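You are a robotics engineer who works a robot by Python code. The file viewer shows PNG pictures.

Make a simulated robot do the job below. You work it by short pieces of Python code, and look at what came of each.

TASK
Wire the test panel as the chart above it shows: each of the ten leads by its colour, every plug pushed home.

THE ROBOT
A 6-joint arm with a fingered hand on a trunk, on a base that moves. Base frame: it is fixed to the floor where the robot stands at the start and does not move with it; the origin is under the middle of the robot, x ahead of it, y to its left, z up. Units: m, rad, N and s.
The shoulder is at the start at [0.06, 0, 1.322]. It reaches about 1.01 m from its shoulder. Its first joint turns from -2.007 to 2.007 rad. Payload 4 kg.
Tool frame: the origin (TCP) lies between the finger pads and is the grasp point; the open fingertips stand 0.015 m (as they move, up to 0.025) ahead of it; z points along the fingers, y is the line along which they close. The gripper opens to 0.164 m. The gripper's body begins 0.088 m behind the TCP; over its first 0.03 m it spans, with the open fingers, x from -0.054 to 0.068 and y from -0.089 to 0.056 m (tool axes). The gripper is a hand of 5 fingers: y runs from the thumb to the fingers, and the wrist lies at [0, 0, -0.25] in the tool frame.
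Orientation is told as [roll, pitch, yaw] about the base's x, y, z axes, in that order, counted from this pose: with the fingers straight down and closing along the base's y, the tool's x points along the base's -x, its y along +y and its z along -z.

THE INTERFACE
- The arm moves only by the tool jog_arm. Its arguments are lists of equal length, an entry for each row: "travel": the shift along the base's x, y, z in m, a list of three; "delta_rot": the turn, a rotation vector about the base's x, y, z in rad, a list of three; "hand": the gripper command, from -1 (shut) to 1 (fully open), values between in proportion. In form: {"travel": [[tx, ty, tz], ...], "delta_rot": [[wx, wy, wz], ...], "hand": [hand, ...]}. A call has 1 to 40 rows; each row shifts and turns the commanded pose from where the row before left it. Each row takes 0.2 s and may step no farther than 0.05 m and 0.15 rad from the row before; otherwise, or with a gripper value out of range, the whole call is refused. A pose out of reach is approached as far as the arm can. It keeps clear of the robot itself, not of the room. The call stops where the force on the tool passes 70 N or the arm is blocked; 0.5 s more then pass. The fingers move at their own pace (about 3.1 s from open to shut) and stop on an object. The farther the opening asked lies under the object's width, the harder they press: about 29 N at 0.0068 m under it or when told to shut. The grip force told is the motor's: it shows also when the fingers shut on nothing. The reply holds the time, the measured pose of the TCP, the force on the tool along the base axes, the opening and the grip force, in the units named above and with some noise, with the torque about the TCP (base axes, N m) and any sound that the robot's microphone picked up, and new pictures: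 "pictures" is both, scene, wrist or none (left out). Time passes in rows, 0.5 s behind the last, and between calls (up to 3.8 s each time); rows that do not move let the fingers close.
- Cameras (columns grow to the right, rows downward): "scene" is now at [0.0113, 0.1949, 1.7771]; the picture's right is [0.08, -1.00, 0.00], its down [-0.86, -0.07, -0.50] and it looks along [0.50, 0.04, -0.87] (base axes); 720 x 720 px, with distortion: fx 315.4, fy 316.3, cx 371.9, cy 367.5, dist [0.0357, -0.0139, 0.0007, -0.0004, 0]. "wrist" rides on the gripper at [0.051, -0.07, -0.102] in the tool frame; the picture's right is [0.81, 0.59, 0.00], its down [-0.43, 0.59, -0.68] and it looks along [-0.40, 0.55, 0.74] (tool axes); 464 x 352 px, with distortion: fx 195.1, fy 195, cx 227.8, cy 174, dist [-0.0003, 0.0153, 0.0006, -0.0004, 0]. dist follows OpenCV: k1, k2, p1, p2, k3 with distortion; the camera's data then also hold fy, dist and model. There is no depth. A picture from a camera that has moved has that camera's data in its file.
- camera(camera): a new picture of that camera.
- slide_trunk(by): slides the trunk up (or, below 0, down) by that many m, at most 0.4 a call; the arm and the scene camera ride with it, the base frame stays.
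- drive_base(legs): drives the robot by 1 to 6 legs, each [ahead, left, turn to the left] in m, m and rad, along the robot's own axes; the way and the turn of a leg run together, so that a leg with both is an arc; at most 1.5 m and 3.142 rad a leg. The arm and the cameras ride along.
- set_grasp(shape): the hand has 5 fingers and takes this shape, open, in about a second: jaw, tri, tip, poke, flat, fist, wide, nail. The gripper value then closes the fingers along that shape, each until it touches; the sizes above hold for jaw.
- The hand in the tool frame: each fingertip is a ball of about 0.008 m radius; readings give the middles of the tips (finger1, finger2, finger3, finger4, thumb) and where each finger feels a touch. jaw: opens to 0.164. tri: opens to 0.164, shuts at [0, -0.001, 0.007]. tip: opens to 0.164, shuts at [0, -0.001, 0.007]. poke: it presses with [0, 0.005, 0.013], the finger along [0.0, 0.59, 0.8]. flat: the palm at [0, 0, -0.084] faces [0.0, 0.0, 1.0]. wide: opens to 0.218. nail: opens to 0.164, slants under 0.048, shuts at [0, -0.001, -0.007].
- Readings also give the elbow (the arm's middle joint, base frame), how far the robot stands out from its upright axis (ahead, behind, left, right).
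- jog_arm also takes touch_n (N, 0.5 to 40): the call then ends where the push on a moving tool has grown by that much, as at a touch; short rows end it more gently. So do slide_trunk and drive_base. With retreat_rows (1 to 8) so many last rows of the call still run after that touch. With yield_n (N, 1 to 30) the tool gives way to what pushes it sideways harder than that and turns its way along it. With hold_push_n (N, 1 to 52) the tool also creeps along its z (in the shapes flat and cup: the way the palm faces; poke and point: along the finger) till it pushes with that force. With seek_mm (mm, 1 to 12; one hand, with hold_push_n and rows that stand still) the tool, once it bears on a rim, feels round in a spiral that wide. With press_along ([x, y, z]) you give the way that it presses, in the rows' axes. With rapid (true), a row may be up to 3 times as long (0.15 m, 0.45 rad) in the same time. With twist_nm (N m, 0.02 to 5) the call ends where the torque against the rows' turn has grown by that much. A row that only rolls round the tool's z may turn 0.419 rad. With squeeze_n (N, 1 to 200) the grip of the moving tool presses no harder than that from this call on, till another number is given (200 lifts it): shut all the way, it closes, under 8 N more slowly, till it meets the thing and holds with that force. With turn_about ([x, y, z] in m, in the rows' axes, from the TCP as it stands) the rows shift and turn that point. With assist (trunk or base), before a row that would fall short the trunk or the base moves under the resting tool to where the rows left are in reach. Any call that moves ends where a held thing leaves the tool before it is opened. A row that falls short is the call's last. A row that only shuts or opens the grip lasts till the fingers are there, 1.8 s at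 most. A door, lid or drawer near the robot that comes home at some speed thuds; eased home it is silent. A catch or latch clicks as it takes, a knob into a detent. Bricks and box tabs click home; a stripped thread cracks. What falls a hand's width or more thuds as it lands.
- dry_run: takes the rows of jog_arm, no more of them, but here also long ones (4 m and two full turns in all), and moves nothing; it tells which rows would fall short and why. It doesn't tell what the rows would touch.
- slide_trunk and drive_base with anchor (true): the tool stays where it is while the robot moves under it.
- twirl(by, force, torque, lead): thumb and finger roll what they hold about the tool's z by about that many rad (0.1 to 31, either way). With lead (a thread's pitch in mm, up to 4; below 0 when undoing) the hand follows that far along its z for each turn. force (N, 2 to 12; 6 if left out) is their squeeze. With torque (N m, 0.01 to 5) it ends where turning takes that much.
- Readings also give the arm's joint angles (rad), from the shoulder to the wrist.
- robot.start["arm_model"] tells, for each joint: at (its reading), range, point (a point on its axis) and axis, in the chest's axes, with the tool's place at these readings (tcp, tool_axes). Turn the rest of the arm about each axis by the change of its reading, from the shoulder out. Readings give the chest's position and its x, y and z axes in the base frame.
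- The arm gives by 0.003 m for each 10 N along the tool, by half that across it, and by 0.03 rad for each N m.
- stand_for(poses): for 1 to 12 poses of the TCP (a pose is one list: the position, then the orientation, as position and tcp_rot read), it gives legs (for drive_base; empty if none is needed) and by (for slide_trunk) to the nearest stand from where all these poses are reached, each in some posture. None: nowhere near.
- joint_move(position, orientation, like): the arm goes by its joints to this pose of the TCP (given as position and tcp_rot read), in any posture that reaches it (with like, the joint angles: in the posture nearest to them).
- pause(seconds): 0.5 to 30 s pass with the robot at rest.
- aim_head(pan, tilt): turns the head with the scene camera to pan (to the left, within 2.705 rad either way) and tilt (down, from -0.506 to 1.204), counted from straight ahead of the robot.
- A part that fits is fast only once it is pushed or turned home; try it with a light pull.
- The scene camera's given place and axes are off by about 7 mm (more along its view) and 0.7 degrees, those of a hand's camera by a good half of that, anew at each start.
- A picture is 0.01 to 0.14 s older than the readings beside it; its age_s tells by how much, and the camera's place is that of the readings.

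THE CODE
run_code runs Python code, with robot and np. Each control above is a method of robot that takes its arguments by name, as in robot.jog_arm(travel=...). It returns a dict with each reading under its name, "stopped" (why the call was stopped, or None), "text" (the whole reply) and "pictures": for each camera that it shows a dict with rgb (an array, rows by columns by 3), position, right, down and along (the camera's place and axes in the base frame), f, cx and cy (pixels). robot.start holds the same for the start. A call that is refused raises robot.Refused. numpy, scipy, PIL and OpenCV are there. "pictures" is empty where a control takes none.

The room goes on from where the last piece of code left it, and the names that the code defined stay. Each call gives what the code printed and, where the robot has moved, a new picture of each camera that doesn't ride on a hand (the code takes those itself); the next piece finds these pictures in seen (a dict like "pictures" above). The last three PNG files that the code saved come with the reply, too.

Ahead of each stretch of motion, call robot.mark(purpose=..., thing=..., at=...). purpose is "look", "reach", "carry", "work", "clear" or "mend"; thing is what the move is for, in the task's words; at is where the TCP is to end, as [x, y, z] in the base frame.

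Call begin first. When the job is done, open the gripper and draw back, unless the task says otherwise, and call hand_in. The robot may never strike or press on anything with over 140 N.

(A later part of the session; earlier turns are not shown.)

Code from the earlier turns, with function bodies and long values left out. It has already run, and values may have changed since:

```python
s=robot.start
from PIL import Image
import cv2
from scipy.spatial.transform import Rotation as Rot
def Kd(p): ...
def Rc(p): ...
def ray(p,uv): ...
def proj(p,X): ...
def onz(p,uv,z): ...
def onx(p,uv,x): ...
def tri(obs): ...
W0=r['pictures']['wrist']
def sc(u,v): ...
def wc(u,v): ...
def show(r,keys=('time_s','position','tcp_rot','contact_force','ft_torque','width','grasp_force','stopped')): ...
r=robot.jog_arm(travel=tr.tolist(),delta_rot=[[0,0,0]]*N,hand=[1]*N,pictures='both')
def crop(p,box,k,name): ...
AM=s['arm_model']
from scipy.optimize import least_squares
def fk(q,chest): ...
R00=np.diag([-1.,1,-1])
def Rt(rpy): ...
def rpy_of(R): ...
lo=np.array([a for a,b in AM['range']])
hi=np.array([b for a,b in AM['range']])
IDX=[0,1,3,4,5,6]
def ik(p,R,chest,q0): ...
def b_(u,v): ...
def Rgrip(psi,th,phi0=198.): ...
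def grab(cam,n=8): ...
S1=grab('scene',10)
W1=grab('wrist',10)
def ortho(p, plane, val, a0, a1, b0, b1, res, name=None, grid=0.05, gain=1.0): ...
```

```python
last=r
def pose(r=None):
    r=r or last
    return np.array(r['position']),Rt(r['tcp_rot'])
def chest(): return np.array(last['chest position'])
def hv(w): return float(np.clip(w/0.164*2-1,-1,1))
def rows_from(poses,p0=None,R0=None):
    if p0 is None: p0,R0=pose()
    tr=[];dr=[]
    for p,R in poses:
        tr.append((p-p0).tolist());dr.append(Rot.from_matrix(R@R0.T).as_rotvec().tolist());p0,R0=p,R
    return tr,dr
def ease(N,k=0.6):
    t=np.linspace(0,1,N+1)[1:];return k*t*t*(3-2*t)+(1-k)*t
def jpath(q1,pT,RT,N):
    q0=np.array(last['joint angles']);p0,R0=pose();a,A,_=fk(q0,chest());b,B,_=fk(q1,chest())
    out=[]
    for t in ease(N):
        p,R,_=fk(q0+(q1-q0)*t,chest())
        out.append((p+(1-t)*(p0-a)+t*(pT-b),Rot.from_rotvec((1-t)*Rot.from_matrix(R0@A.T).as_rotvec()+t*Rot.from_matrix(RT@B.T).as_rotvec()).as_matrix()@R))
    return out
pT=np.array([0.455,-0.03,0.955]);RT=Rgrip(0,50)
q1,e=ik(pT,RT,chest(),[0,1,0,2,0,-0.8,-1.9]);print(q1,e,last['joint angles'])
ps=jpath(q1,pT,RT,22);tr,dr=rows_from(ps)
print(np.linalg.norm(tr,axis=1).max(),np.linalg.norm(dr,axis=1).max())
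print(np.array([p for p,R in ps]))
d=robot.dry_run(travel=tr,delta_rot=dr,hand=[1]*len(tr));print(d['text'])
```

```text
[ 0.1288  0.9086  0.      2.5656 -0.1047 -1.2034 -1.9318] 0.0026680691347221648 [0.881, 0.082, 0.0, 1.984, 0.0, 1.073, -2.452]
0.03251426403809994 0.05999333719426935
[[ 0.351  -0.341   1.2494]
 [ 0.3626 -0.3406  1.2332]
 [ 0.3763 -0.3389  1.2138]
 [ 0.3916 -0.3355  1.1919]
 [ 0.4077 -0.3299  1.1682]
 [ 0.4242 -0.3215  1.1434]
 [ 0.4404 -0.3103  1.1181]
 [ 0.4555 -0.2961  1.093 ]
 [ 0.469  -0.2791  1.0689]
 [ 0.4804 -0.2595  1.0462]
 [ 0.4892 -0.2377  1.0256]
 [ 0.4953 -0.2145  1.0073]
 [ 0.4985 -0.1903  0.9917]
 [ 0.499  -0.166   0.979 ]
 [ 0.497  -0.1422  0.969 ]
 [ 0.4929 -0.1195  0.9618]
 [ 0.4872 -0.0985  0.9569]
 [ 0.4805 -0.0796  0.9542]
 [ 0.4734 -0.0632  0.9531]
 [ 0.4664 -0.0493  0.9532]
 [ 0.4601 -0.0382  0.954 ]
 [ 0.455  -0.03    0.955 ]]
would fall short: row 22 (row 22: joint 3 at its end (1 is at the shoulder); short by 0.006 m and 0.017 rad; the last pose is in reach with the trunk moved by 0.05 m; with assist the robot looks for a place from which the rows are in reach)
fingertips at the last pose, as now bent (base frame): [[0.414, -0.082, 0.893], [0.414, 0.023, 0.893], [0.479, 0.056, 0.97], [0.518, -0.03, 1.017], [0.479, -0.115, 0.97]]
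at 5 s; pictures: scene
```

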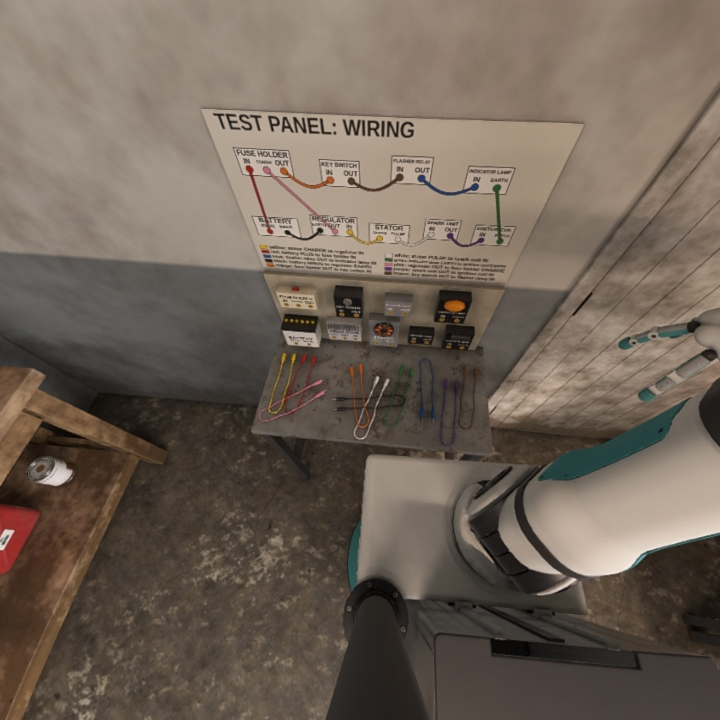

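```python
tests=[('purple',(0.535,-0.03,0.83),0,50),('purpleUp',(0.50,-0.03,0.90),0,50),('near',(0.45,0.05,0.83),0,50),('near+',(0.45,0.05,0.83),50,50),('near-',(0.45,0.05,0.83),-50,50),('brown',(0.6,-0.13,0.83),0,50),('white',(0.53,0.2,0.83),-15,50),('spark',(0.65,0.05,0.87),0,68),('lamp',(0.63,-0.03,1.03),0,50),('flash',(0.63,0.17,1.05),0,50),('flash2',(0.64,0.17,1.04),0,68),('blue',(0.40,0.04,0.83),178,50)]
for bx,by,cz in [(0,0,1.32),(0,0,1.22),(0,0.25,1.32),(0,0.25,1.2),(0,0.35,1.2),(-0.1,0.2,1.32),(-0.1,0.2,1.2)]:
    print('base',bx,by,cz)
    for n,p,psi,th in tests:
        best=None
        for q0 in ([0.3,0.9,0,2,0,-0.8,-1.9],[0.3,0.9,0,2,-2.5,-0.8,-1.9],[0.3,0.9,0,2,2.5,-0.8,-1.9]):
            hi_=hi.copy();hi[5]=0;q,e=ik(np.array(p),Rgrip(psi,th),np.array([bx,by,cz]),q0);hi[:]=hi_
            if best is None or e<best[1]-1e-4: best=(q,e)
        print('  %9s'%n,np.round(best[0][IDX],2),round(best[1],3))
```

```text
base 0 0 1.32
     purple [ 0.1   1.26  2.13 -0.08 -1.12 -1.91] 0.0
   purpleUp [ 0.11  1.06  2.37 -0.09 -1.16 -1.92] 0.0
       near [-0.26  1.32  2.28  0.2  -1.32 -1.77] 0.0
      near+ [ 0.34  1.26  2.14 -1.04 -0.98 -2.17] 0.0
      near- [-0.64  1.25  2.03  1.41 -0.89 -1.72] 0.0
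      brown [ 0.35  1.25  1.93 -0.34 -0.91 -1.9 ] 0.0
      white [-0.72  1.25  1.91  0.98 -0.88 -1.87] 0.0
      spark [-0.14  1.32  1.89  0.14 -1.26 -1.88] 0.0
       lamp [ 0.07  0.66  2.24 -0.09 -0.64 -1.86] 0.0
      flash [-0.43  0.65  2.15  0.63 -0.57 -2.15] 0.0
     flash2 [-0.46  0.84  2.15  0.5  -1.05 -1.97] 0.0
       blue [-0.05  1.33  1.5  -2.86 -1.15 -1.94] 0.07
base 0 0 1.22
     purple [ 0.1   0.94  2.35 -0.08 -1.03 -1.9 ] 0.0
   purpleUp [ 0.11  0.69  2.56 -0.1  -0.98 -1.9 ] 0.0
       near [-0.26  0.99  2.52  0.21 -1.23 -1.79] 0.0
      near+ [ 0.34  0.94  2.36 -1.1  -0.93 -2.07] 0.0
      near- [-0.64  0.94  2.23  1.49 -0.88 -1.84] 0.0
      brown [ 0.35  0.95  2.13 -0.37 -0.82 -1.86] 0.0
      white [-0.72  0.96  2.11  1.04 -0.83 -1.97] 0.0
      spark [-0.15  1.03  2.11  0.15 -1.19 -1.89] 0.0
       lamp [ 0.07  0.37  2.31 -0.13 -0.41 -1.81] 0.0
      flash [-0.43  0.39  2.2   0.91 -0.42 -2.46] 0.0
     flash2 [-0.46  0.55  2.25  0.56 -0.89 -2.08] 0.0
       blue [-0.05  1.08  1.68 -2.86 -1.23 -1.92] 0.073
base 0 0.25 1.32
     purple [ 0.77  1.25  1.86 -0.79 -0.85 -1.86] 0.0
   purpleUp [ 0.84  1.04  2.08 -0.85 -0.86 -1.87] 0.0
       near [ 0.78  1.26  2.15 -0.66 -1.07 -2.1 ] 0.0
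      near+ [ 0.91  1.27  1.75 -1.88 -0.9  -1.74] 0.0
      near- [ 0.19  1.26  2.16  0.57 -1.11 -1.69] 0.0
      brown [ 0.83  1.34  1.49 -1.08 -0.69 -1.52] 0.0
      white [-0.01  1.26  2.13  0.23 -1.12 -1.81] 0.0
      spark [ 0.5   1.33  1.76 -0.51 -1.15 -1.86] 0.0
       lamp [ 0.63  0.77  1.97 -0.96 -0.58 -1.45] 0.0
      flash [ 0.2   0.61  2.24 -0.28 -0.59 -1.79] 0.0
     flash2 [ 0.22  0.82  2.24 -0.23 -1.1  -1.87] 0.0
       blue [ 0.38  1.42  1.25  2.86 -1.32 -2.04] 0.002
base 0 0.25 1.2
     purple [ 0.77  0.91  2.09 -0.87 -0.78 -1.75] 0.0
   purpleUp [ 0.84  0.68  2.26 -0.99 -0.75 -1.67] 0.0
       near [ 0.78  0.87  2.4  -0.71 -0.97 -2.  ] 0.0
      near+ [ 0.91  0.94  1.98 -1.95 -0.94 -1.61] 0.0
      near- [ 0.19  0.88  2.42  0.62 -1.   -1.77] 0.0
      brown [ 0.82  1.03  1.72 -1.18 -0.65 -1.4 ] 0.0
      white [-0.01  0.87  2.39  0.25 -0.99 -1.85] 0.0
      spark [ 0.5   1.    2.01 -0.53 -1.07 -1.81] 0.0
       lamp [ 0.63  0.48  2.02 -1.31 -0.49 -1.05] 0.0
      flash [ 0.2   0.28  2.29 -0.49 -0.32 -1.55] 0.0
     flash2 [ 0.22  0.44  2.36 -0.27 -0.86 -1.79] 0.0
       blue [ 0.38  1.12  1.49  2.86 -1.38 -2.06] 0.003
base 0 0.35 1.2
     purple [ 0.93  0.98  1.86 -1.19 -0.72 -1.52] 0.0
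   purpleUp [ 0.99  0.77  2.01 -1.31 -0.72 -1.43] 0.0
       near [ 0.98  0.89  2.2  -1.02 -0.84 -1.83] 0.0
      near+ [ 1.03  1.03  1.7  -2.16 -1.05 -1.44] 0.0
      near- [ 0.51  0.87  2.34  0.34 -0.94 -1.86] 0.0
      brown [ 0.94  1.15  1.41 -1.52 -0.67 -1.1 ] 0.0
      white [ 0.33  0.87  2.35 -0.06 -0.95 -1.89] 0.0
      spark [ 0.69  1.04  1.84 -0.78 -0.99 -1.69] 0.0
       lamp [ 0.78  0.61  1.8  -1.62 -0.57 -0.83] 0.0
      flash [ 0.44  0.34  2.19 -1.01 -0.39 -1.2 ] 0.0
     flash2 [ 0.47  0.49  2.26 -0.59 -0.85 -1.66] 0.0
       blue [ 0.53  1.18  1.34  2.76 -1.41 -2.17] 0.009
base -0.1 0.2 1.32
     purple [ 0.54  1.28  1.72 -0.61 -0.75 -1.78] 0.0
   purpleUp [ 0.58  1.06  1.95 -0.64 -0.77 -1.79] 0.0
       near [ 0.46  1.24  2.03 -0.42 -0.99 -1.96] 0.0
      near+ [ 0.68  1.29  1.64 -1.72 -0.88 -1.62] 0.0
      near- [ 0.    1.25  1.94  0.84 -0.9  -1.84] 0.0
      brown [ 0.63  1.39  1.32 -0.98 -0.57 -1.43] 0.0
      white [-0.13  1.25  1.88  0.4  -0.87 -1.89] 0.0
      spark [ 0.31  1.38  1.54 -0.35 -0.97 -1.81] 0.0
       lamp [ 0.44  0.86  1.75 -0.87 -0.44 -1.36] 0.0
      flash [ 0.06  0.74  1.95 -0.1  -0.41 -1.83] 0.0
     flash2 [ 0.06  0.89  1.97 -0.07 -0.91 -1.87] 0.0
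       blue [ 0.24  1.5   1.02  2.86 -1.41 -1.99] 0.048
base -0.1 0.2 1.2
     purple [ 0.53  0.95  1.94 -0.68 -0.67 -1.69] 0.0
   purpleUp [ 0.58  0.73  2.12 -0.77 -0.64 -1.63] 0.0
       near [ 0.46  0.88  2.27 -0.45 -0.88 -1.89] 0.0
      near+ [ 0.68  0.98  1.87 -1.79 -0.9  -1.5 ] 0.0
      near- [ 0.    0.89  2.18  0.92 -0.83 -1.96] 0.0
      brown [ 0.63  1.09  1.56 -1.07 -0.54 -1.32] 0.0
      white [-0.13  0.91  2.12  0.44 -0.76 -1.95] 0.0
      spark [ 0.31  1.06  1.79 -0.37 -0.91 -1.77] 0.0
       lamp [ 0.44  0.61  1.81 -1.29 -0.35 -0.91] 0.0
      flash [ 0.06  0.46  1.99 -0.22 -0.19 -1.7 ] 0.0
     flash2 [ 0.06  0.58  2.07 -0.09 -0.7  -1.84] 0.0
       blue [ 0.24  1.18  1.32  2.86 -1.41 -1.99] 0.053
at 5 s; pictures: none, as the robot has not moved
```

```python
print(onz(S1,(305,477),0.0))
robot.mark(purpose='reach',thing='purple lead (stand at the middle of the bench)',at=[0.342,-0.06,1.262])
r=robot.drive_base(legs=[[0,0.28,0]]);last=r;show(r);print(r['text'])
S2=grab('scene',10);W2=grab('wrist',8)
ortho(S2,'z',0.807,-0.22,0.66,0.26,0.72,0.0006,'a.png',gain=1.4);
ortho(S2,'x',0.65,-0.2,0.64,0.78,1.15,0.0006,'b.png',gain=1.3);
crop(W2,(0,0,464,352),2.5,'w.png');
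```

```text
[0.3324 0.5774 0.    ]
{'time_s': 7.9, 'position': [0.3431, -0.0657, 1.2599], 'tcp_rot': [-0.003, 0.001, 0.001], 'contact_force': [0.1, -0.2, 0.2], 'ft_torque': [0.01, -0.01, -0.04], 'width': 0.1639, 'grasp_force': 0.0, 'stopped': None}
time_s: 7.9
position: [0.3431, -0.0657, 1.2599]
tcp_rot: [-0.003, 0.001, 0.001]
contact_force: [0.1, -0.2, 0.2]
ft_torque: [0.01, -0.01, -0.04]
width: 0.1639
grasp_force: 0.0
shape: jaw
fingertips: [[0.0855, -0.0289, 0.0065], [0.0534, 0.073, 0.0068], [-0.0527, 0.0725, 0.007], [-0.0845, -0.0279, 0.0064], [0.0001, -0.0896, 0.0068]]
joint angles: [0.88, 0.084, 0.0, 1.984, -0.002, 1.072, -2.45]
elbow: [0.1027, 0.2203, 1.6695]
trunk travel left (down, up): [-0.85, 0.14]
robot x, y, heading: [0.002, 0.2744, 0.004]
stands out: [0.439, 0.308, 0.308, 0.44]
chest position: [0.0, 0.2743, 1.3222]
chest axes: [[1.0, 0.0015, -0.0005], [-0.0015, 1.0, -0.0002], [0.0005, 0.0002, 1.0]]
head pan, tilt: [0.077, 1.045]
at 8 s; pictures: scene, a.png, b.png, w.png
```

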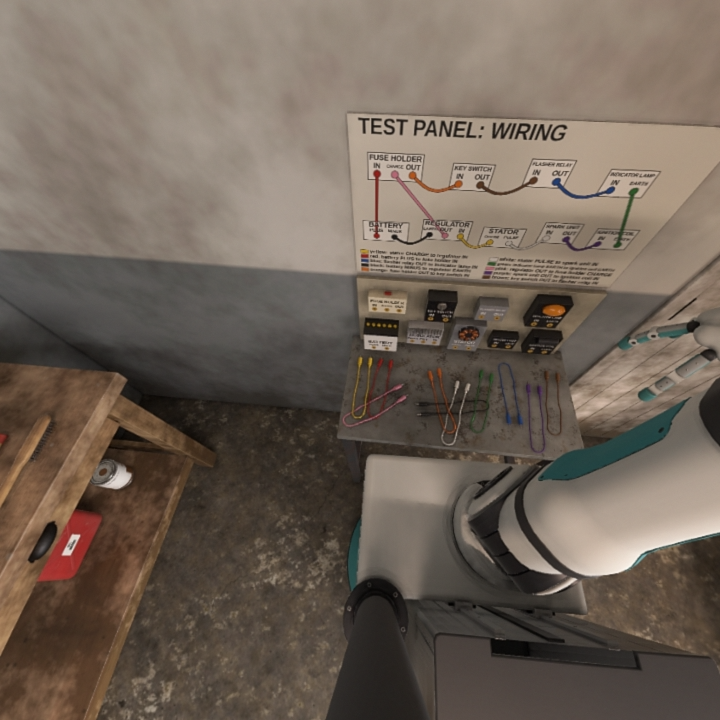

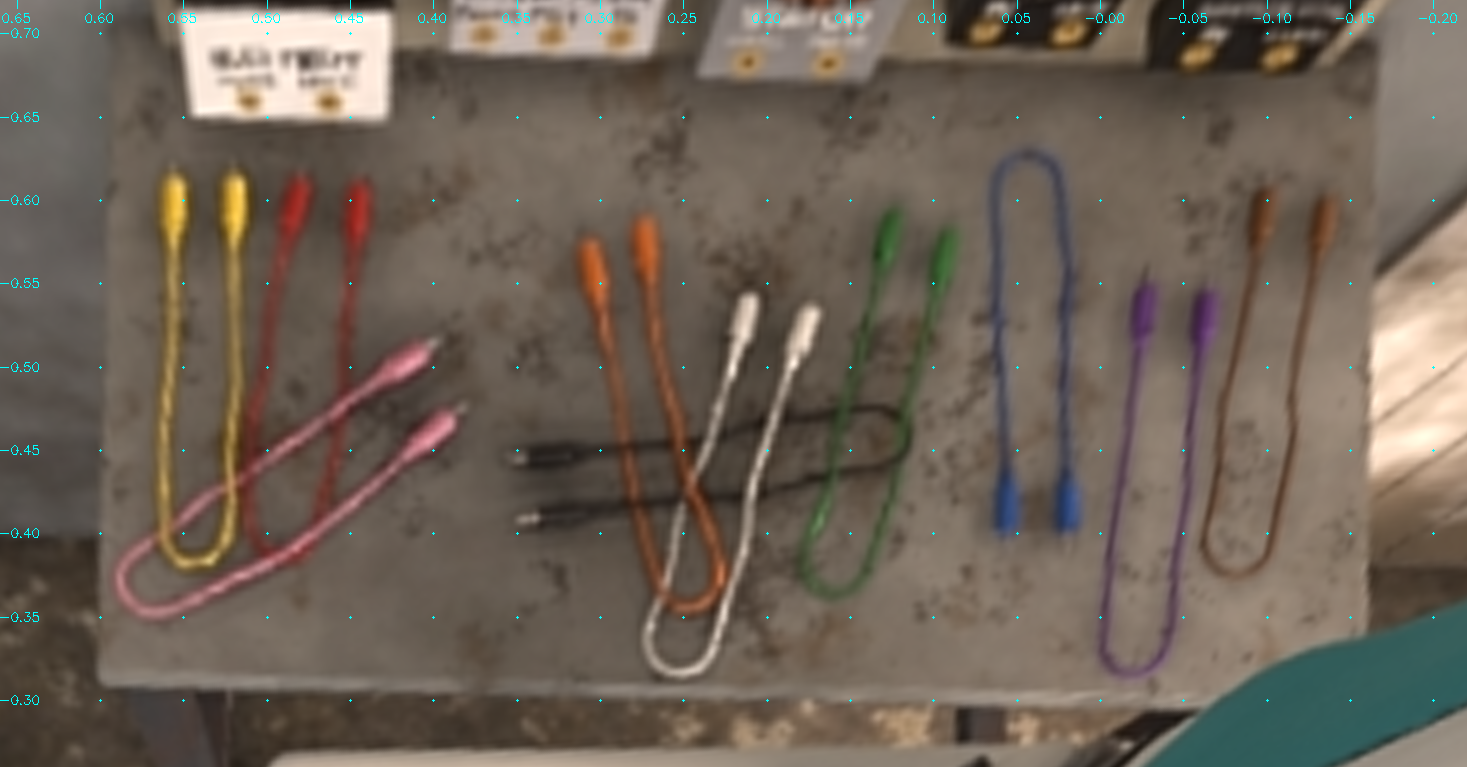

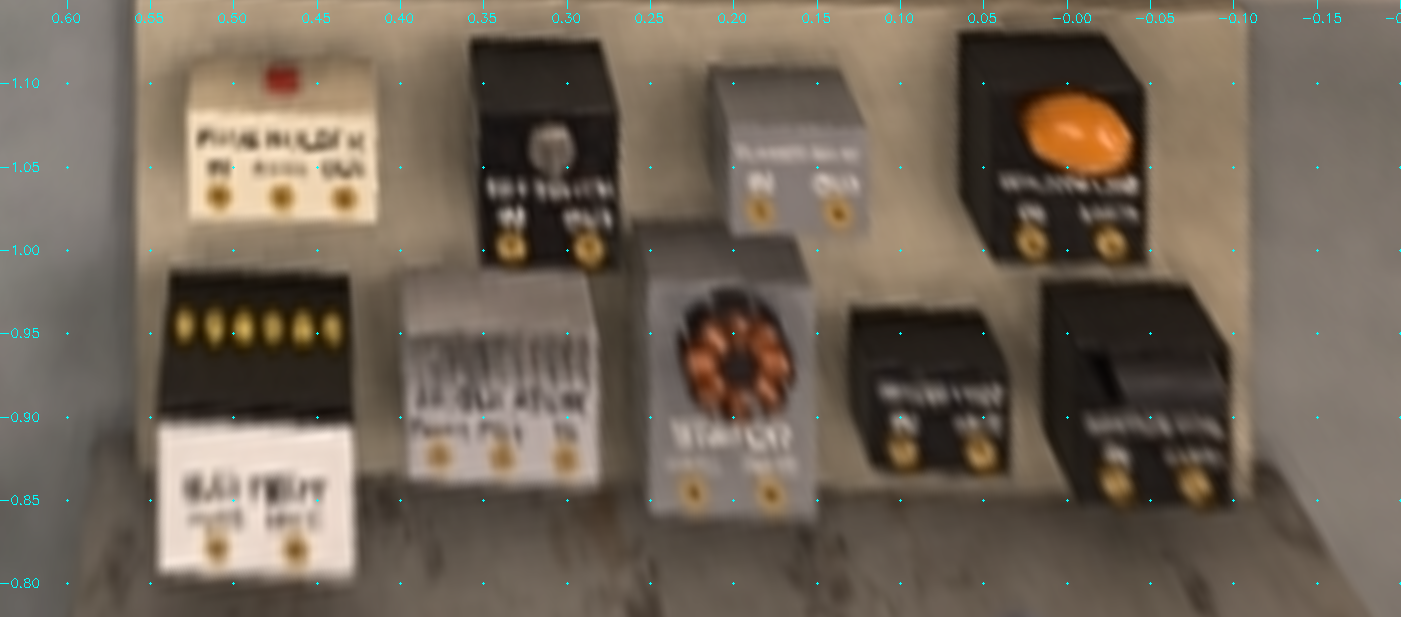

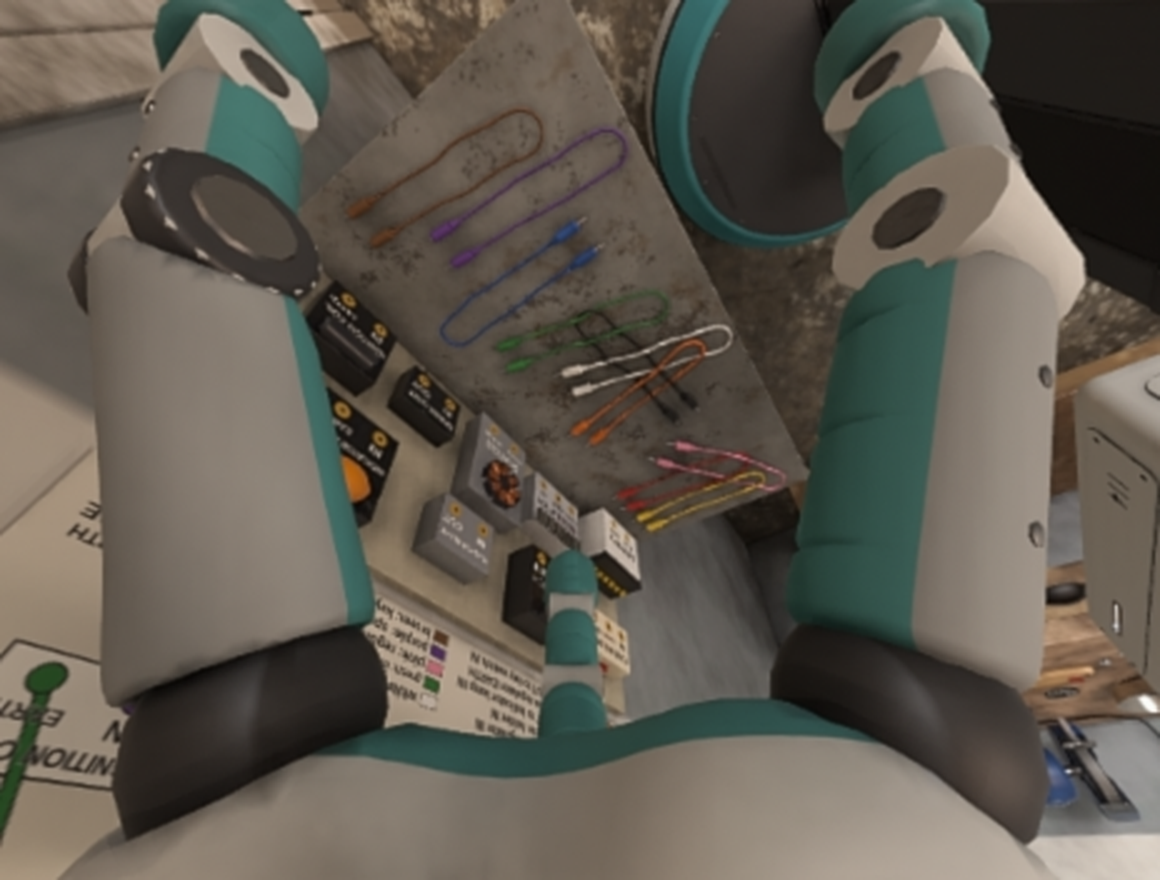

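```python
o1=dict(fuseIN=(224,204),fuseCH=(286,205),fuseOUT=(348,206),keyIN=(506,255),keyOUT=(584,256),flIN=(760,218),flOUT=(837,218),lampIN=(1029,250),lampE=(1107,250),batP=(200,556),batM=(279,558),regE=(444,466),regOUT=(507,468),regIN=(569,469),stCH=(694,501),stPU=(772,502),spIN=(906,460),spOUT=(983,461),coilIN=(1115,493),coilE=(1192,494))
o2=dict(fuseIN=(219,197),fuseCH=(281,197),fuseOUT=(344,199),keyIN=(512,247),keyOUT=(590,248),flIN=(761,211),flOUT=(839,212),lampIN=(1032,242),lampE=(1110,243),batP=(217,548),batM=(296,550),regE=(439,456),regOUT=(502,458),regIN=(566,459),stCH=(693,492),stPU=(771,494),spIN=(903,452),spOUT=(981,453),coilIN=(1116,484),coilE=(1195,486))
SK={}
for k in o1:
    ob=[(S,proj(S,(0.65,0.64-o[k][0]*.0006,1.15-o[k][1]*.0006))) for S,o in((S1,o1),(S2,o2))]
    SK[k],res=tri(ob);print(k,SK[k],res)
pT=np.array([0.49,-0.03,0.935]);RT=Rgrip(0,50)
q1,e=ik(pT,RT,chest(),[0.8,1,0,2,-0.8,-0.8,-1.9]);print(q1,e,last['joint angles'])
ps=jpath(q1,pT,RT,20);tr,dr=rows_from(ps)
print(np.linalg.norm(tr,axis=1).max(),np.linalg.norm(dr,axis=1).max())
print(np.array([p for p,R in ps]))
d=robot.dry_run(travel=tr,delta_rot=dr,hand=[1]*len(tr));print(d['text'])
```

```text
fuseIN [0.6583 0.5092 1.0199] [array([-0. , -0.5]), array([-0. ,  0.5])]
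fuseCH [0.6582 0.4715 1.0198] [array([-0. , -0.5]), array([-0. ,  0.5])]
fuseOUT [0.6563 0.4332 1.0211] [array([ 0. , -0.5]), array([-0. ,  0.5])]
keyIN [0.6417 0.3343 1.0095] [array([ 0. , -0.5]), array([-0. ,  0.5])]
keyOUT [0.6413 0.2881 1.0094] [array([ 0. , -0.5]), array([-0. ,  0.5])]
flIN [0.6475 0.1841 1.0243] [array([ 0. , -0.4]), array([-0. ,  0.5])]
flOUT [0.646  0.1382 1.0258] [array([ 0. , -0.4]), array([-0. ,  0.4])]
lampIN [0.6432 0.0247 1.0107] [array([ 0. , -0.5]), array([-0.1,  0.5])]
lampE [ 0.6432 -0.0215  1.0104] [array([ 0. , -0.4]), array([-0.1,  0.4])]
batP [0.6285 0.5084 0.851 ] [array([ 0. , -0.4]), array([-0. ,  0.4])]
batM [0.6282 0.4625 0.8504] [array([ 0. , -0.4]), array([-0. ,  0.4])]
regE [0.6574 0.3753 0.8629] [array([ 0. , -0.5]), array([-0. ,  0.5])]
regOUT [0.657  0.3371 0.8623] [array([ 0. , -0.5]), array([-0. ,  0.5])]
regIN [0.6538 0.299  0.8662] [array([ 0. , -0.5]), array([-0. ,  0.5])]
stCH [0.6503 0.2236 0.8516] [array([ 0. , -0.4]), array([-0. ,  0.4])]
stPU [0.6501 0.1768 0.8511] [array([ 0. , -0.4]), array([-0. ,  0.4])]
spIN [0.6522 0.0963 0.8733] [array([ 0. , -0.4]), array([-0. ,  0.4])]
spOUT [0.6504 0.0504 0.8752] [array([ 0. , -0.4]), array([-0. ,  0.4])]
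coilIN [ 0.6453 -0.0269  0.8637] [array([ 0. , -0.4]), array([-0. ,  0.4])]
coilE [ 0.6425 -0.0716  0.8668] [array([ 0. , -0.4]), array([-0. ,  0.4])]
[ 0.9014  0.9518  0.      2.1008 -0.9627 -0.8192 -1.7924] 1.573783906627249e-11 [0.88, 0.084, 0.0, 1.984, -0.002, 1.072, -2.45]
0.027299221499505352 0.08517368153812058
[[ 0.3448 -0.076   1.2496]
 [ 0.3471 -0.0893  1.2361]
 [ 0.3503 -0.1046  1.22  ]
 [ 0.3546 -0.1211  1.2018]
 [ 0.3601 -0.1375  1.1818]
 [ 0.3672 -0.153   1.1606]
 [ 0.3759 -0.1662  1.1384]
 [ 0.3864 -0.1762  1.1155]
 [ 0.3983 -0.182   1.0922]
 [ 0.4114 -0.183   1.069 ]
 [ 0.425  -0.1789  1.0463]
 [ 0.4383 -0.1698  1.0246]
 [ 0.4508 -0.1562  1.0046]
 [ 0.4619 -0.139   0.9868]
 [ 0.4711 -0.1192  0.9715]
 [ 0.4783 -0.0984  0.9592]
 [ 0.4834 -0.0778  0.9496]
 [ 0.4869 -0.0588  0.9426]
 [ 0.4889 -0.0425  0.9379]
 [ 0.49   -0.03    0.935 ]]
every row is in reach
fingertips at the last pose, as now bent (base frame): [[0.448, -0.083, 0.877], [0.448, 0.023, 0.876], [0.512, 0.056, 0.954], [0.552, -0.031, 1.001], [0.513, -0.116, 0.953]]
at 8 s; pictures: scene
```

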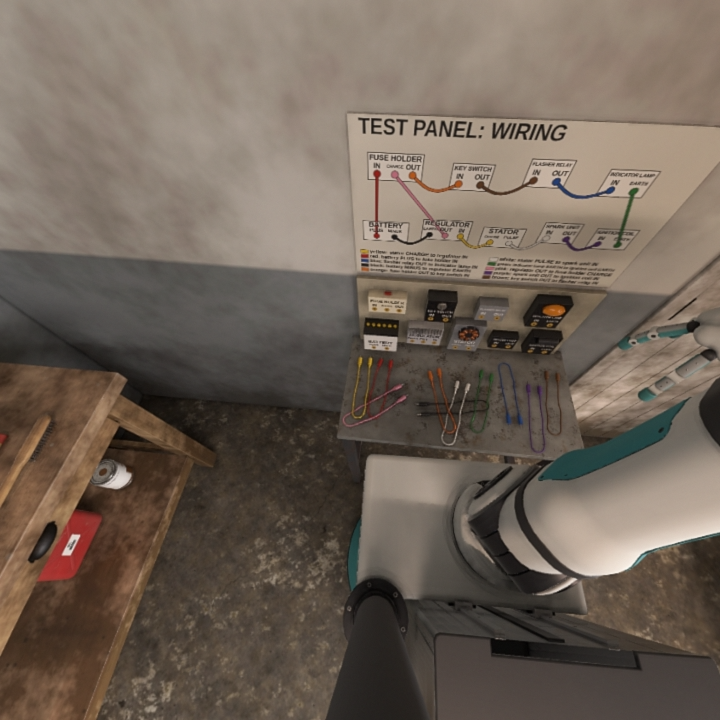

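```python
LOG=[]
def jog(tr,dr,hand,**kw):
    global last
    if np.isscalar(hand): hand=[hand]*len(tr)
    r=robot.jog_arm(travel=[list(map(float,t)) for t in tr],delta_rot=[list(map(float,t)) for t in dr],hand=[float(h) for h in hand],**kw);last=r;LOG.append(r)
    return r
robot.mark(purpose='reach',thing='purple lead, first plug',at=pT.tolist())
r=jog(tr,dr,np.linspace(1,hv(0.12),len(tr)));print(r['text'])
S3=grab('scene',8);W3=grab('wrist',8)
crop(W3,(0,0,464,352),3,'w.png');crop(S3,(440,280,640,480),5,'a.png');
```

```text
time_s: 13.5
position: [0.4886, -0.0286, 0.936]
tcp_rot: [-0.349, -0.813, 0.465]
contact_force: [0.6, -0.2, 0.3]
ft_torque: [0.0, -0.03, 0.01]
width: 0.1204
grasp_force: 0.1
shape: jaw
fingertips: [[0.0656, -0.021, 0.0068], [0.0399, 0.0548, 0.0059], [-0.0398, 0.0544, 0.0059], [-0.0654, -0.0207, 0.0078], [0.0006, -0.0666, 0.0068]]
joint angles: [0.908, 0.942, 0.0, 2.107, -0.972, -0.815, -1.785]
elbow: [0.2478, 0.0309, 1.5004]
joints allow a turn about the tool's z of: [4.712, -1.222]
trunk travel left (down, up): [-0.85, 0.14]
robot x, y, heading: [0.0021, 0.2744, 0.004]
stands out: [0.549, 0.308, 0.308, 0.415]
chest position: [0.001, 0.2735, 1.322]
chest axes: [[1.0, 0.0014, -0.0009], [-0.0014, 1.0, 0.0007], [0.0009, -0.0007, 1.0]]
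head pan, tilt: [0.077, 1.045]
at 13 s; pictures: scene, w.png, a.png
```

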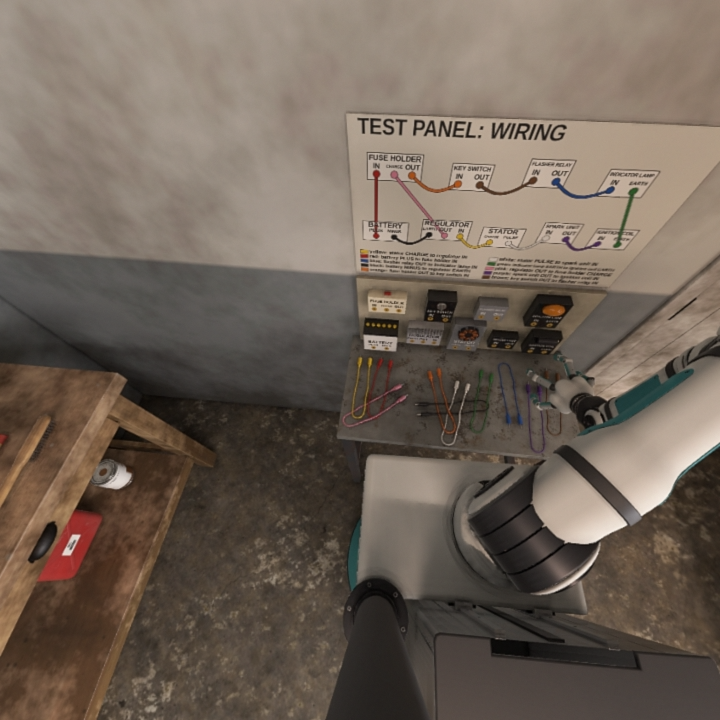

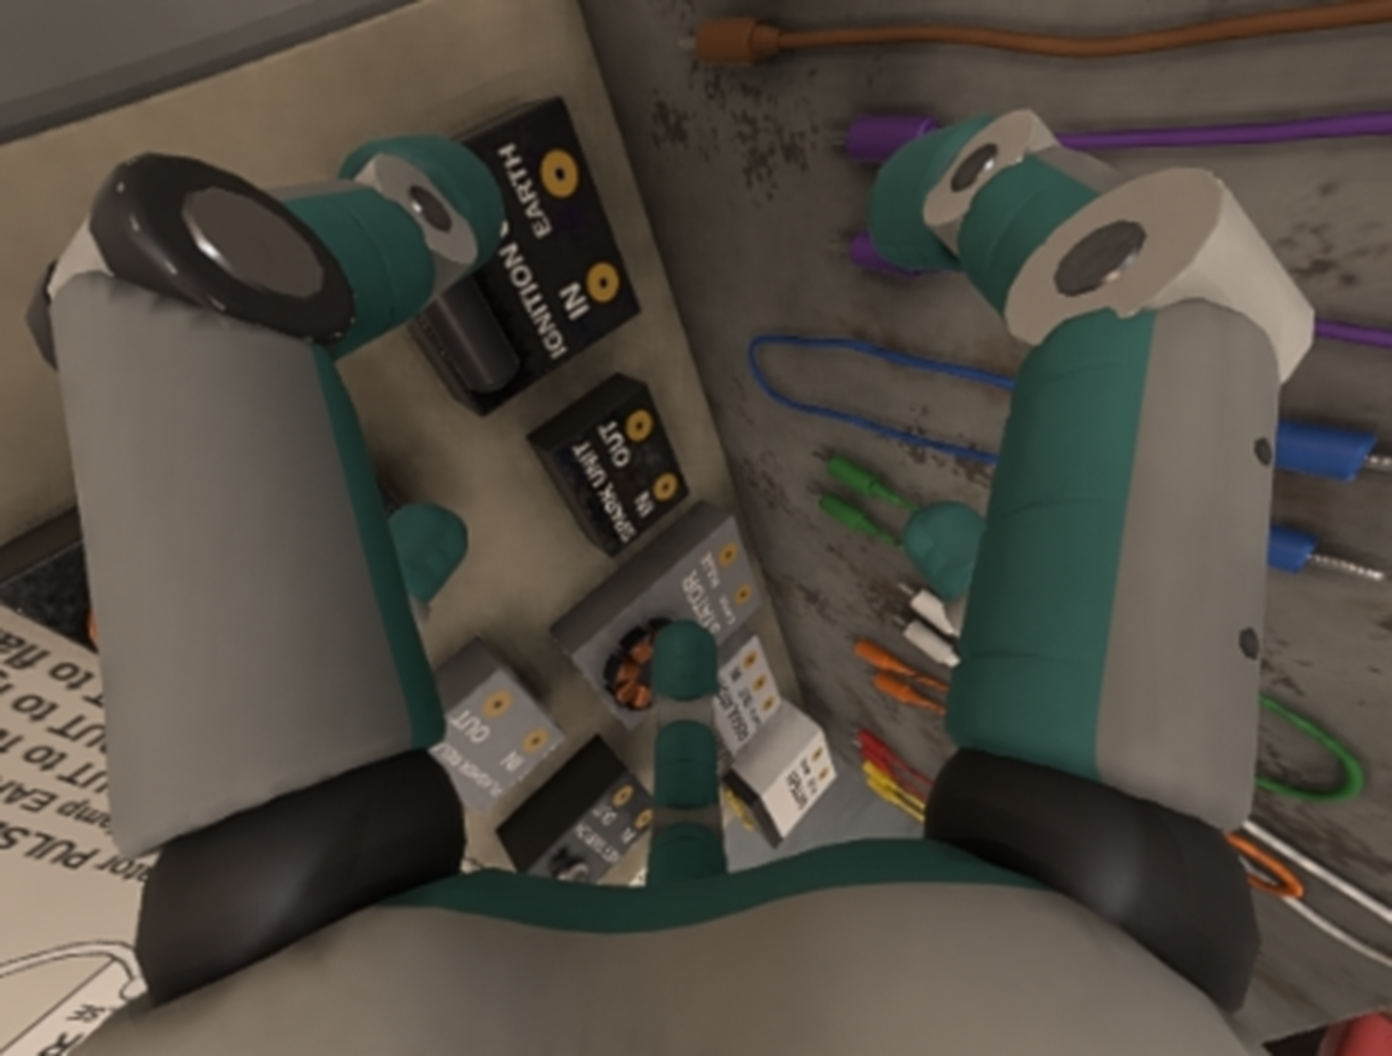

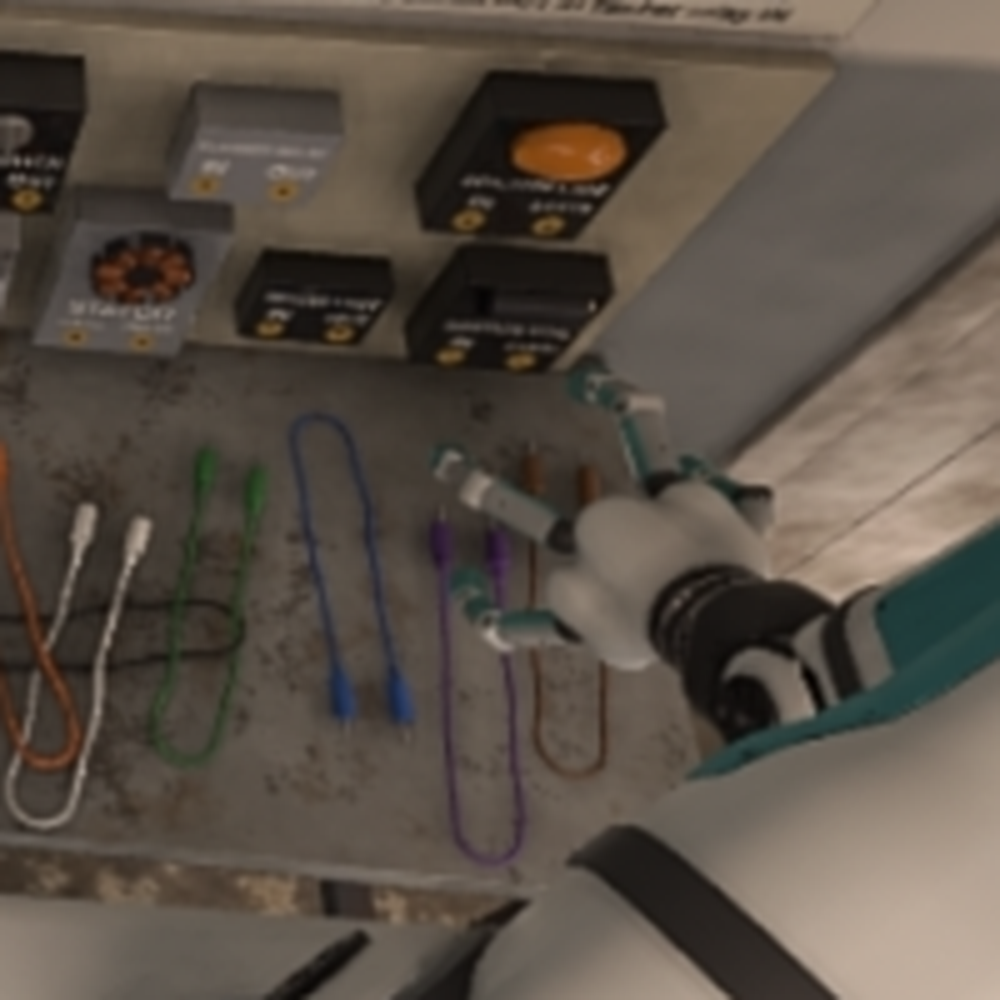

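```python
from scipy.special import erf
for p,rr in ((S3,r),(W3,r)): p['rd']=rr
def fit_ring(p,X,Ro=0.0072,Ri=0.0022,search=0.006,maskfn=None,fitR=False,win=0.0105):
    """fit ring on plane x=X[0]; returns pixel centre, 3D point on plane, rms, params"""
    img=p.get('rgbf',p['rgb']).astype(float);X=np.array(X,float)
    def setup(X):
        c=proj(p,X);J=np.stack([(proj(p,X+d)-proj(p,X-d))/0.002 for d in ([0,0.001,0],[0,0,0.001])],1)
        h=int(np.abs(J).sum(1).max()*win+3)
        uu,vv=np.meshgrid(np.arange(int(c[0])-h,int(c[0])+h+2),np.arange(int(c[1])-h,int(c[1])+h+2))
        uv=np.c_[uu.ravel(),vv.ravel()];ok=(uv[:,0]>=0)&(uv[:,1]>=0)&(uv[:,0]<img.shape[1])&(uv[:,1]<img.shape[0]);uv=uv[ok]
        if len(uv)<10: return None
        Y=onx(p,uv.astype(float),X[0])[:,1:];return uv,Y,J
    def model(Y,J,c,Ro,Ri,sig):
        d=Y-c;rr=np.linalg.norm(d,axis=1)+1e-9;n=d/rr[:,None];g=np.linalg.norm(n@np.linalg.inv(J),axis=1)*sig*1.414
        return np.c_[np.ones(len(Y)),.5*(1+erf((Ro-rr)/g)),.5*(1+erf((Ri-rr)/g))]
    st=setup(X)
    if st is None: return None
    if search:
        best=None
        g=img[...,0]*.6+img[...,1]*.4-img[...,2]
        an=np.linspace(0,2*np.pi,12,endpoint=False);cs=np.c_[0*an,np.cos(an),np.sin(an)]
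        G=np.array([(0,a,b) for a in np.arange(-search,search+1e-6,0.001) for b in np.arange(-search,search+1e-6,0.001)])
        from scipy.ndimage import map_coordinates
        def smp(rad):
            uv=proj(p,(X+G[:,None]+rad*cs[None]).reshape(-1,3));return map_coordinates(g,[uv[:,1],uv[:,0]],order=1,mode='nearest').reshape(len(G),-1).mean(1)
        sc_=smp(0.005)-smp(0.0105);X=X+G[np.argmax(sc_)]
    for it in range(2):
        st=setup(X)
        if st is None: return None
        uv,Y,J=st;px=1/np.linalg.svd(J)[1].min()
        m=np.linalg.norm(Y-X[1:],axis=1)<max(win,Ro+1.5*px)
        if maskfn is not None: m&=maskfn(uv)
        if m.sum()<10: return None
        uv,Y=uv[m],Y[m];I=img[uv[:,1],uv[:,0]]
        def f(x):
            A=model(Y,J,x[:2]*1e-3,x[3]*1e-3 if fitR else Ro,x[4]*1e-3 if fitR else Ri,x[2]);co=np.linalg.lstsq(A,I,rcond=None)[0];return (A@co-I).ravel()
        o=least_squares(f,np.r_[X[1:]*1e3,0.7,Ro*1e3,Ri*1e3][:5 if fitR else 3],loss='soft_l1',f_scale=6,diff_step=None,x_scale=1)
        X=np.r_[X[0],o.x[:2]*1e-3]
    return proj(p,X),X,np.sqrt(np.mean(o.fun**2)),o.x[2:]
def w3(u,v): return np.array([(u+.5)/3-.5,(v+.5)/3-.5])
c3=dict(coilE=(560,173),coilIN=(602,282),spOUT=(638,425),spIN=(665,487),stPU=(728,555),stCH=(743,595),regIN=(750,660),regOUT=(761,682),regE=(769,705),batM=(818,752),batP=(828,773),flOUT=(496,704),flIN=(536,741),keyOUT=(622,796))
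for k,uv in c3.items():
    X=onx(W3,w3(*uv),SK[k][0]);o=fit_ring(W3,X,search=0,fitR=True);print(k,X-SK[k],o[0]-w3(*uv),round(o[2],1),o[3])
# finger geometry
def tool_cam(p,rd):
    P,R=pose(rd);return R.T@(p['position']-P),R.T@Rc(p)
print(tool_cam(W3,r))
ct,Rct=tool_cam(W3,r);WT=dict(W3,position=ct,right=Rct[:,0],down=Rct[:,1],along=Rct[:,2])
a=np.radians(-18);er=np.array([np.cos(a),np.sin(a),0]);en=np.array([np.sin(a),-np.cos(a),0])
for n,uv in [('pip.12',w3(1100,258)),('dip.12',w3(975,168)),('pip.164',np.array([908,215])/2.5),('dip.164',np.array([877,72])/2.5)]:
    v=ray(WT,uv)
    for off in(0.007,0.009):
        t=(off-ct@en)/(v@en);X=ct+t*v;print(n,off,round(X@er,4),round(X[2],4))
print(proj(WT,np.array(r['fingertips']))*3+1)
```

```text
coilE [ 0.     -0.0007 -0.0101] [-0.2129  0.2017] 3.8 [0.6284 8.01   1.9039]
coilIN [ 0.      0.0003 -0.007 ] [0.2167 0.0415] 3.1 [0.6161 8.1518 1.9471]
spOUT [ 0.     -0.0013 -0.008 ] [0.2887 0.0861] 3.1 [0.6088 8.2103 2.1336]
spIN [ 0.     -0.0006 -0.0064] [-0.0269 -0.1139] 3.1 [0.6455 8.0548 2.1915]
stPU [ 0.     -0.0009 -0.0057] [-0.0503 -0.2638] 1.7 [0.7611 7.9626 1.3323]
stCH [ 0.     -0.0031 -0.0058] [-0.0378 -0.3746] 1.5 [0.7345 8.0883 0.9394]
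regIN [ 0.     -0.005  -0.0061] [-0.0821 -0.1558] 8.8 [0.4303 7.1445 0.23  ]
regOUT [ 0.     -0.0014 -0.0049] [-0.5024  0.1916] 7.7 [0.4265 7.4808 2.8429]
regE [ 0.     -0.0012 -0.004 ] [-0.3546 -0.5569] 8.4 [0.4183 7.2904 2.7947]
batM [ 0.     -0.0106 -0.006 ] [-0.3544  0.6711] 20.6 [-0.0087  6.8077 16.7424]
batP [ 0.     -0.0028 -0.0095] [-1.7489  3.3249] 15.2 [  1.6014  27.3736 106.8689]
flOUT [ 0.     -0.0031 -0.0097] [ 0.3828 -0.0372] 2.0 [0.8069 7.8867 1.4163]
flIN [ 0.     -0.0017 -0.0086] [-0.2629 -0.1988] 2.4 [0.6902 7.8715 1.703 ]
code13:16: RuntimeWarning: divide by zero encountered in divide
  return np.c_[np.ones(len(Y)),.5*(1+erf((Ro-rr)/g)),.5*(1+erf((Ri-rr)/g))]
keyOUT [ 0.     -0.0055 -0.008 ] [ 0.0763 -0.0872] 8.6 [0.4692 7.9217 2.3874]
(array([ 0.0503, -0.0701, -0.1012]), array([[ 0.8092, -0.432 , -0.3982],
       [ 0.5875,  0.5944,  0.5491],
       [-0.0005, -0.6782,  0.7348]]))
pip.12 0.007 0.0771 -0.0421
pip.12 0.009 0.0768 -0.0448
dip.12 0.007 0.0778 -0.0074
dip.12 0.009 0.0775 -0.0117
pip.164 0.007 0.0767 -0.0412
pip.164 0.009 0.0764 -0.0439
dip.164 0.007 0.0888 -0.0083
dip.164 0.009 0.0879 -0.0125
[[925.052  226.6928]
 [935.2448 546.5278]
 [684.8995 651.8178]
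 [437.1757 543.6537]
 [462.4434 234.7482]]
at 13 s; pictures: none, as the robot has not moved
```

```python
import warnings;warnings.filterwarnings('ignore')
VIEWS=[]  # dict(p,cam,obs={name:(uv,sigma)})
def addview(p,cam,obs): VIEWS.append(dict(p=p,cam=cam,obs=obs))
for S in (S1,S2,S3):
    ob={}
    for k in SK:
        o=fit_ring(S,SK[k],Ro=0.008,Ri=0.002,search=0.005)
        ob[k]=(o[0],0.25)
    addview(S,'scene',ob)
ob={}
for k,uv in c3.items():
    if k in('batM','batP','regIN','regOUT','regE','keyOUT'): ob[k]=(w3(*uv),0.6)
    else: ob[k]=(fit_ring(W3,onx(W3,w3(*uv),SK[k][0]),Ro=0.008,Ri=0.002,search=0)[0],0.2)
addview(W3,'wrist',ob)
def manual(p,d,k_):
    ob={}
    for k,uv in d.items():
        uv=(np.array(uv)+.5)/k_-.5;o=fit_ring(p,onx(p,uv,SK[k][0]),Ro=0.008,Ri=0.002,search=0)
        ob[k]=(o[0],0.3) if np.linalg.norm(o[0]-uv)<1.2 else (uv,0.7)
    return ob
addview(W2,'wrist',manual(W2,dict(coilE=(349,301),coilIN=(381,330),spOUT=(425,380),spIN=(450,404),lampE=(343,410),lampIN=(380,439),flOUT=(455,507),flIN=(483,531),stPU=(493,428)),2.5))
addview(W0,'wrist',manual(W0,dict(batP=(288,293),batM=(268,271),keyOUT=(47,237),stPU=(31,96),stCH=(80,138)),2))
CAL={'scene':np.zeros(6),'wrist':np.zeros(6)}
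def corr(p,cam,dv=None,cal=None):
    c=(CAL[cam] if cal is None else cal).copy()
    if dv is not None: c=c+dv
    R=Rc(p);R2=R@Rot.from_rotvec(c[3:]).as_matrix()
    return dict(p,position=p['position']+R@c[:3],right=R2[:,0],down=R2[:,1],along=R2[:,2])
GROUPS=[['fuseIN','fuseCH','fuseOUT'],['keyIN','keyOUT'],['flIN','flOUT'],['lampIN','lampE'],['batP','batM'],['regE','regOUT','regIN'],['stCH','stPU'],['spIN','spOUT'],['coilIN','coilE']]
TOOLOBS=[]  # (view p, rd, tool point, uv, sigma)
EXTRA=[] # (name, axis, value, sigma)
def bundle(verbose=True):
    names=list(SK);nv=len(VIEWS)
    def un(x): return {'scene':x[:6],'wrist':x[6:12]},x[12:12+6*nv].reshape(nv,6),dict(zip(names,x[12+6*nv:-1].reshape(-1,3))),x[-1]
    def f(x,det=False):
        cal,dv,X,yaw=un(x);res=[cal['scene']/[.004,.004,.007,.008,.008,.008],cal['wrist']/[.002,.002,.004,.005,.005,.005],(dv/[.0006,.0006,.0006,.0015,.0015,.0015]).ravel(),[yaw/0.03]];D=[]
        for V,d in zip(VIEWS,dv):
            ks=list(V['obs']);q=corr(V['p'],V['cam'],d,cal[V['cam']])
            e=proj(q,np.array([X[k] for k in ks]))-np.array([V['obs'][k][0] for k in ks]);D.append(dict(zip(ks,np.round(e,1).tolist())))
            res.append((e/np.array([V['obs'][k][1] for k in ks])[:,None]).ravel())
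        for g in GROUPS:
            for k in g[1:]:
                d=X[k]-X[g[0]];res.append([(d[0]+yaw*d[1])/.0001,d[2]/.0001])
        for pt,Xt,uv,sg in TOOLOBS: res.append((proj(corr(pt,'wrist',None,cal['wrist']),Xt)-uv)/sg)
        for k,ax,val,sg in EXTRA: res.append([(X[k][ax]-val)/sg])
        return D if det else np.concatenate(res)
    x0=np.r_[CAL['scene'],CAL['wrist'],np.concatenate([V.get('dv',np.zeros(6)) for V in VIEWS]),np.concatenate([SK[k] for k in names]),0]
    o=least_squares(f,x0,loss='soft_l1',f_scale=2,x_scale=0.002,max_nfev=25)
    cal,dv,X,yaw=un(o.x);CAL.update(cal);SK.update(X)
    for V,d in zip(VIEWS,dv): V['dv']=d
    sd=np.sqrt(np.diag(np.linalg.inv(o.jac.T@o.jac)));sdX=un(sd)[2]
    print('cal',cal,'yaw',yaw,'cost',o.cost,len(o.fun))
    if verbose:
        print(dv)
        for k in names: print(k,SK[k],sdX[k]*1e3)
        for D in f(o.x,True): print({k:v for k,v in D.items() if np.abs(v).max()>0.55})
WT0=dict(W3,position=np.array([0.051,-0.07,-0.102]),right=Rct[:,0],down=Rct[:,1],along=Rct[:,2])
TOOLOBS.append((WT0,np.array(r['fingertips'][2]),w3(685,651),0.8))
bundle()
crop(W3,(120,160,350,250),6,'a.png');
```

```text
cal {'scene': array([0.0008, 0.0031, 0.0091, 0.0023, 0.0002, 0.0081]), 'wrist': array([-0.0007,  0.0004, -0.0018,  0.0044,  0.0008, -0.0006])} yaw -0.03366722531466984 cost 30.102873285797425 249
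[[-0.0001  0.     -0.      0.0005 -0.0001  0.0004]
 [ 0.      0.      0.     -0.0002  0.0001 -0.0002]
 [ 0.      0.      0.0001 -0.0002 -0.      0.0001]
 [ 0.      0.      0.      0.0002 -0.0001  0.0003]
 [-0.0001  0.     -0.0001 -0.0001 -0.0003  0.0003]
 [ 0.0001  0.0001  0.      0.0002  0.0006 -0.0007]]
fuseIN [0.6624 0.5069 1.0143] [2.3215 2.333  2.3867]
fuseCH [0.6611 0.4689 1.0143] [2.2829 2.2999 2.3873]
fuseOUT [0.6599 0.431  1.0143] [2.2609 2.2754 2.3871]
keyIN [0.6464 0.3324 1.0008] [1.7133 2.2301 1.5279]
keyOUT [0.6449 0.2867 1.0008] [1.6979 2.1914 1.525 ]
flIN [0.6498 0.1825 1.0161] [1.5188 2.2084 1.2422]
flOUT [0.6483 0.1365 1.0161] [1.5401 2.2156 1.2404]
lampIN [0.645  0.0226 1.0014] [1.9268 2.2551 1.4727]
lampE [ 0.6435 -0.0234  1.0015] [1.9851 2.2857 1.473 ]
batP [0.6335 0.5077 0.8412] [2.0231 2.4018 2.0664]
batM [0.6319 0.4614 0.8412] [1.994  2.2772 2.0662]
regE [0.6601 0.3738 0.8572] [1.868  2.3271 1.678 ]
regOUT [0.6588 0.335  0.8572] [1.8493 2.3204 1.6789]
regIN [0.6575 0.2979 0.8572] [1.8522 2.3008 1.6786]
stCH [0.6536 0.2218 0.8436] [1.8085 2.2927 1.3623]
stPU [0.6521 0.1757 0.8436] [1.8243 2.3091 1.3611]
spIN [0.6537 0.0951 0.866 ] [1.8769 2.3002 1.2616]
spOUT [0.6522 0.0489 0.866 ] [1.9151 2.3049 1.2611]
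coilIN [ 0.6461 -0.0281  0.8563] [2.1634 2.3388 1.3347]
coilE [ 0.6446 -0.074   0.8563] [2.2203 2.3631 1.3357]
{'regIN': [0.1, -0.9]}
{'batP': [-0.2, 0.6]}
{}
{'batP': [-1.1, -0.2]}
{}
{'batP': [2.3, -0.4]}
at 13 s; pictures: a.png
```

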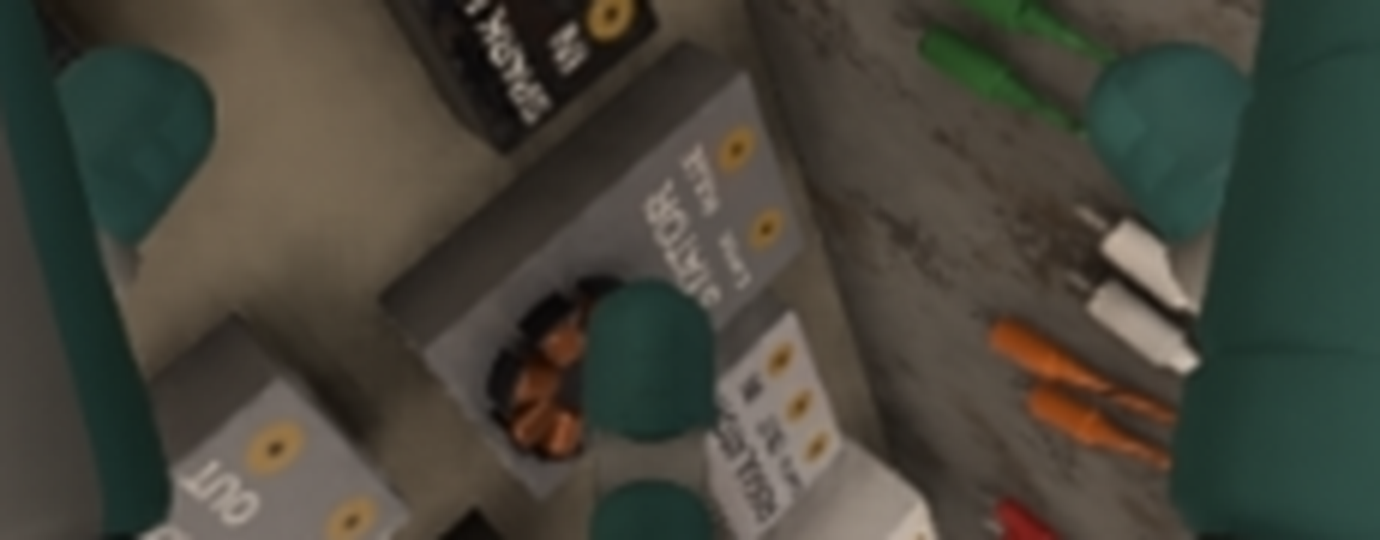

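```python
def cs(p): return corr(p,'scene')
def cw(p): return corr(p,'wrist')
zz=0.802
A=ortho(cw(W3),'z',zz,-0.13,0.09,0.37,0.64,0.0003,None,grid=0.02,gain=1.6)
B=ortho(cs(S3),'z',zz,-0.13,0.09,0.37,0.64,0.0003,None,grid=0.02,gain=1.6)
Image.fromarray(np.hstack([A,B])).save('a.png')
crop(np.clip(W3['rgbf']*1.6,0,255).astype(np.uint8),(215,0,345,100),10,'b.png');
crop(np.clip(W3['rgbf']*1.3,0,255).astype(np.uint8),(400,130,464,205),10,'c.png');
```

```text
at 13 s; pictures: a.png, b.png, c.png
```

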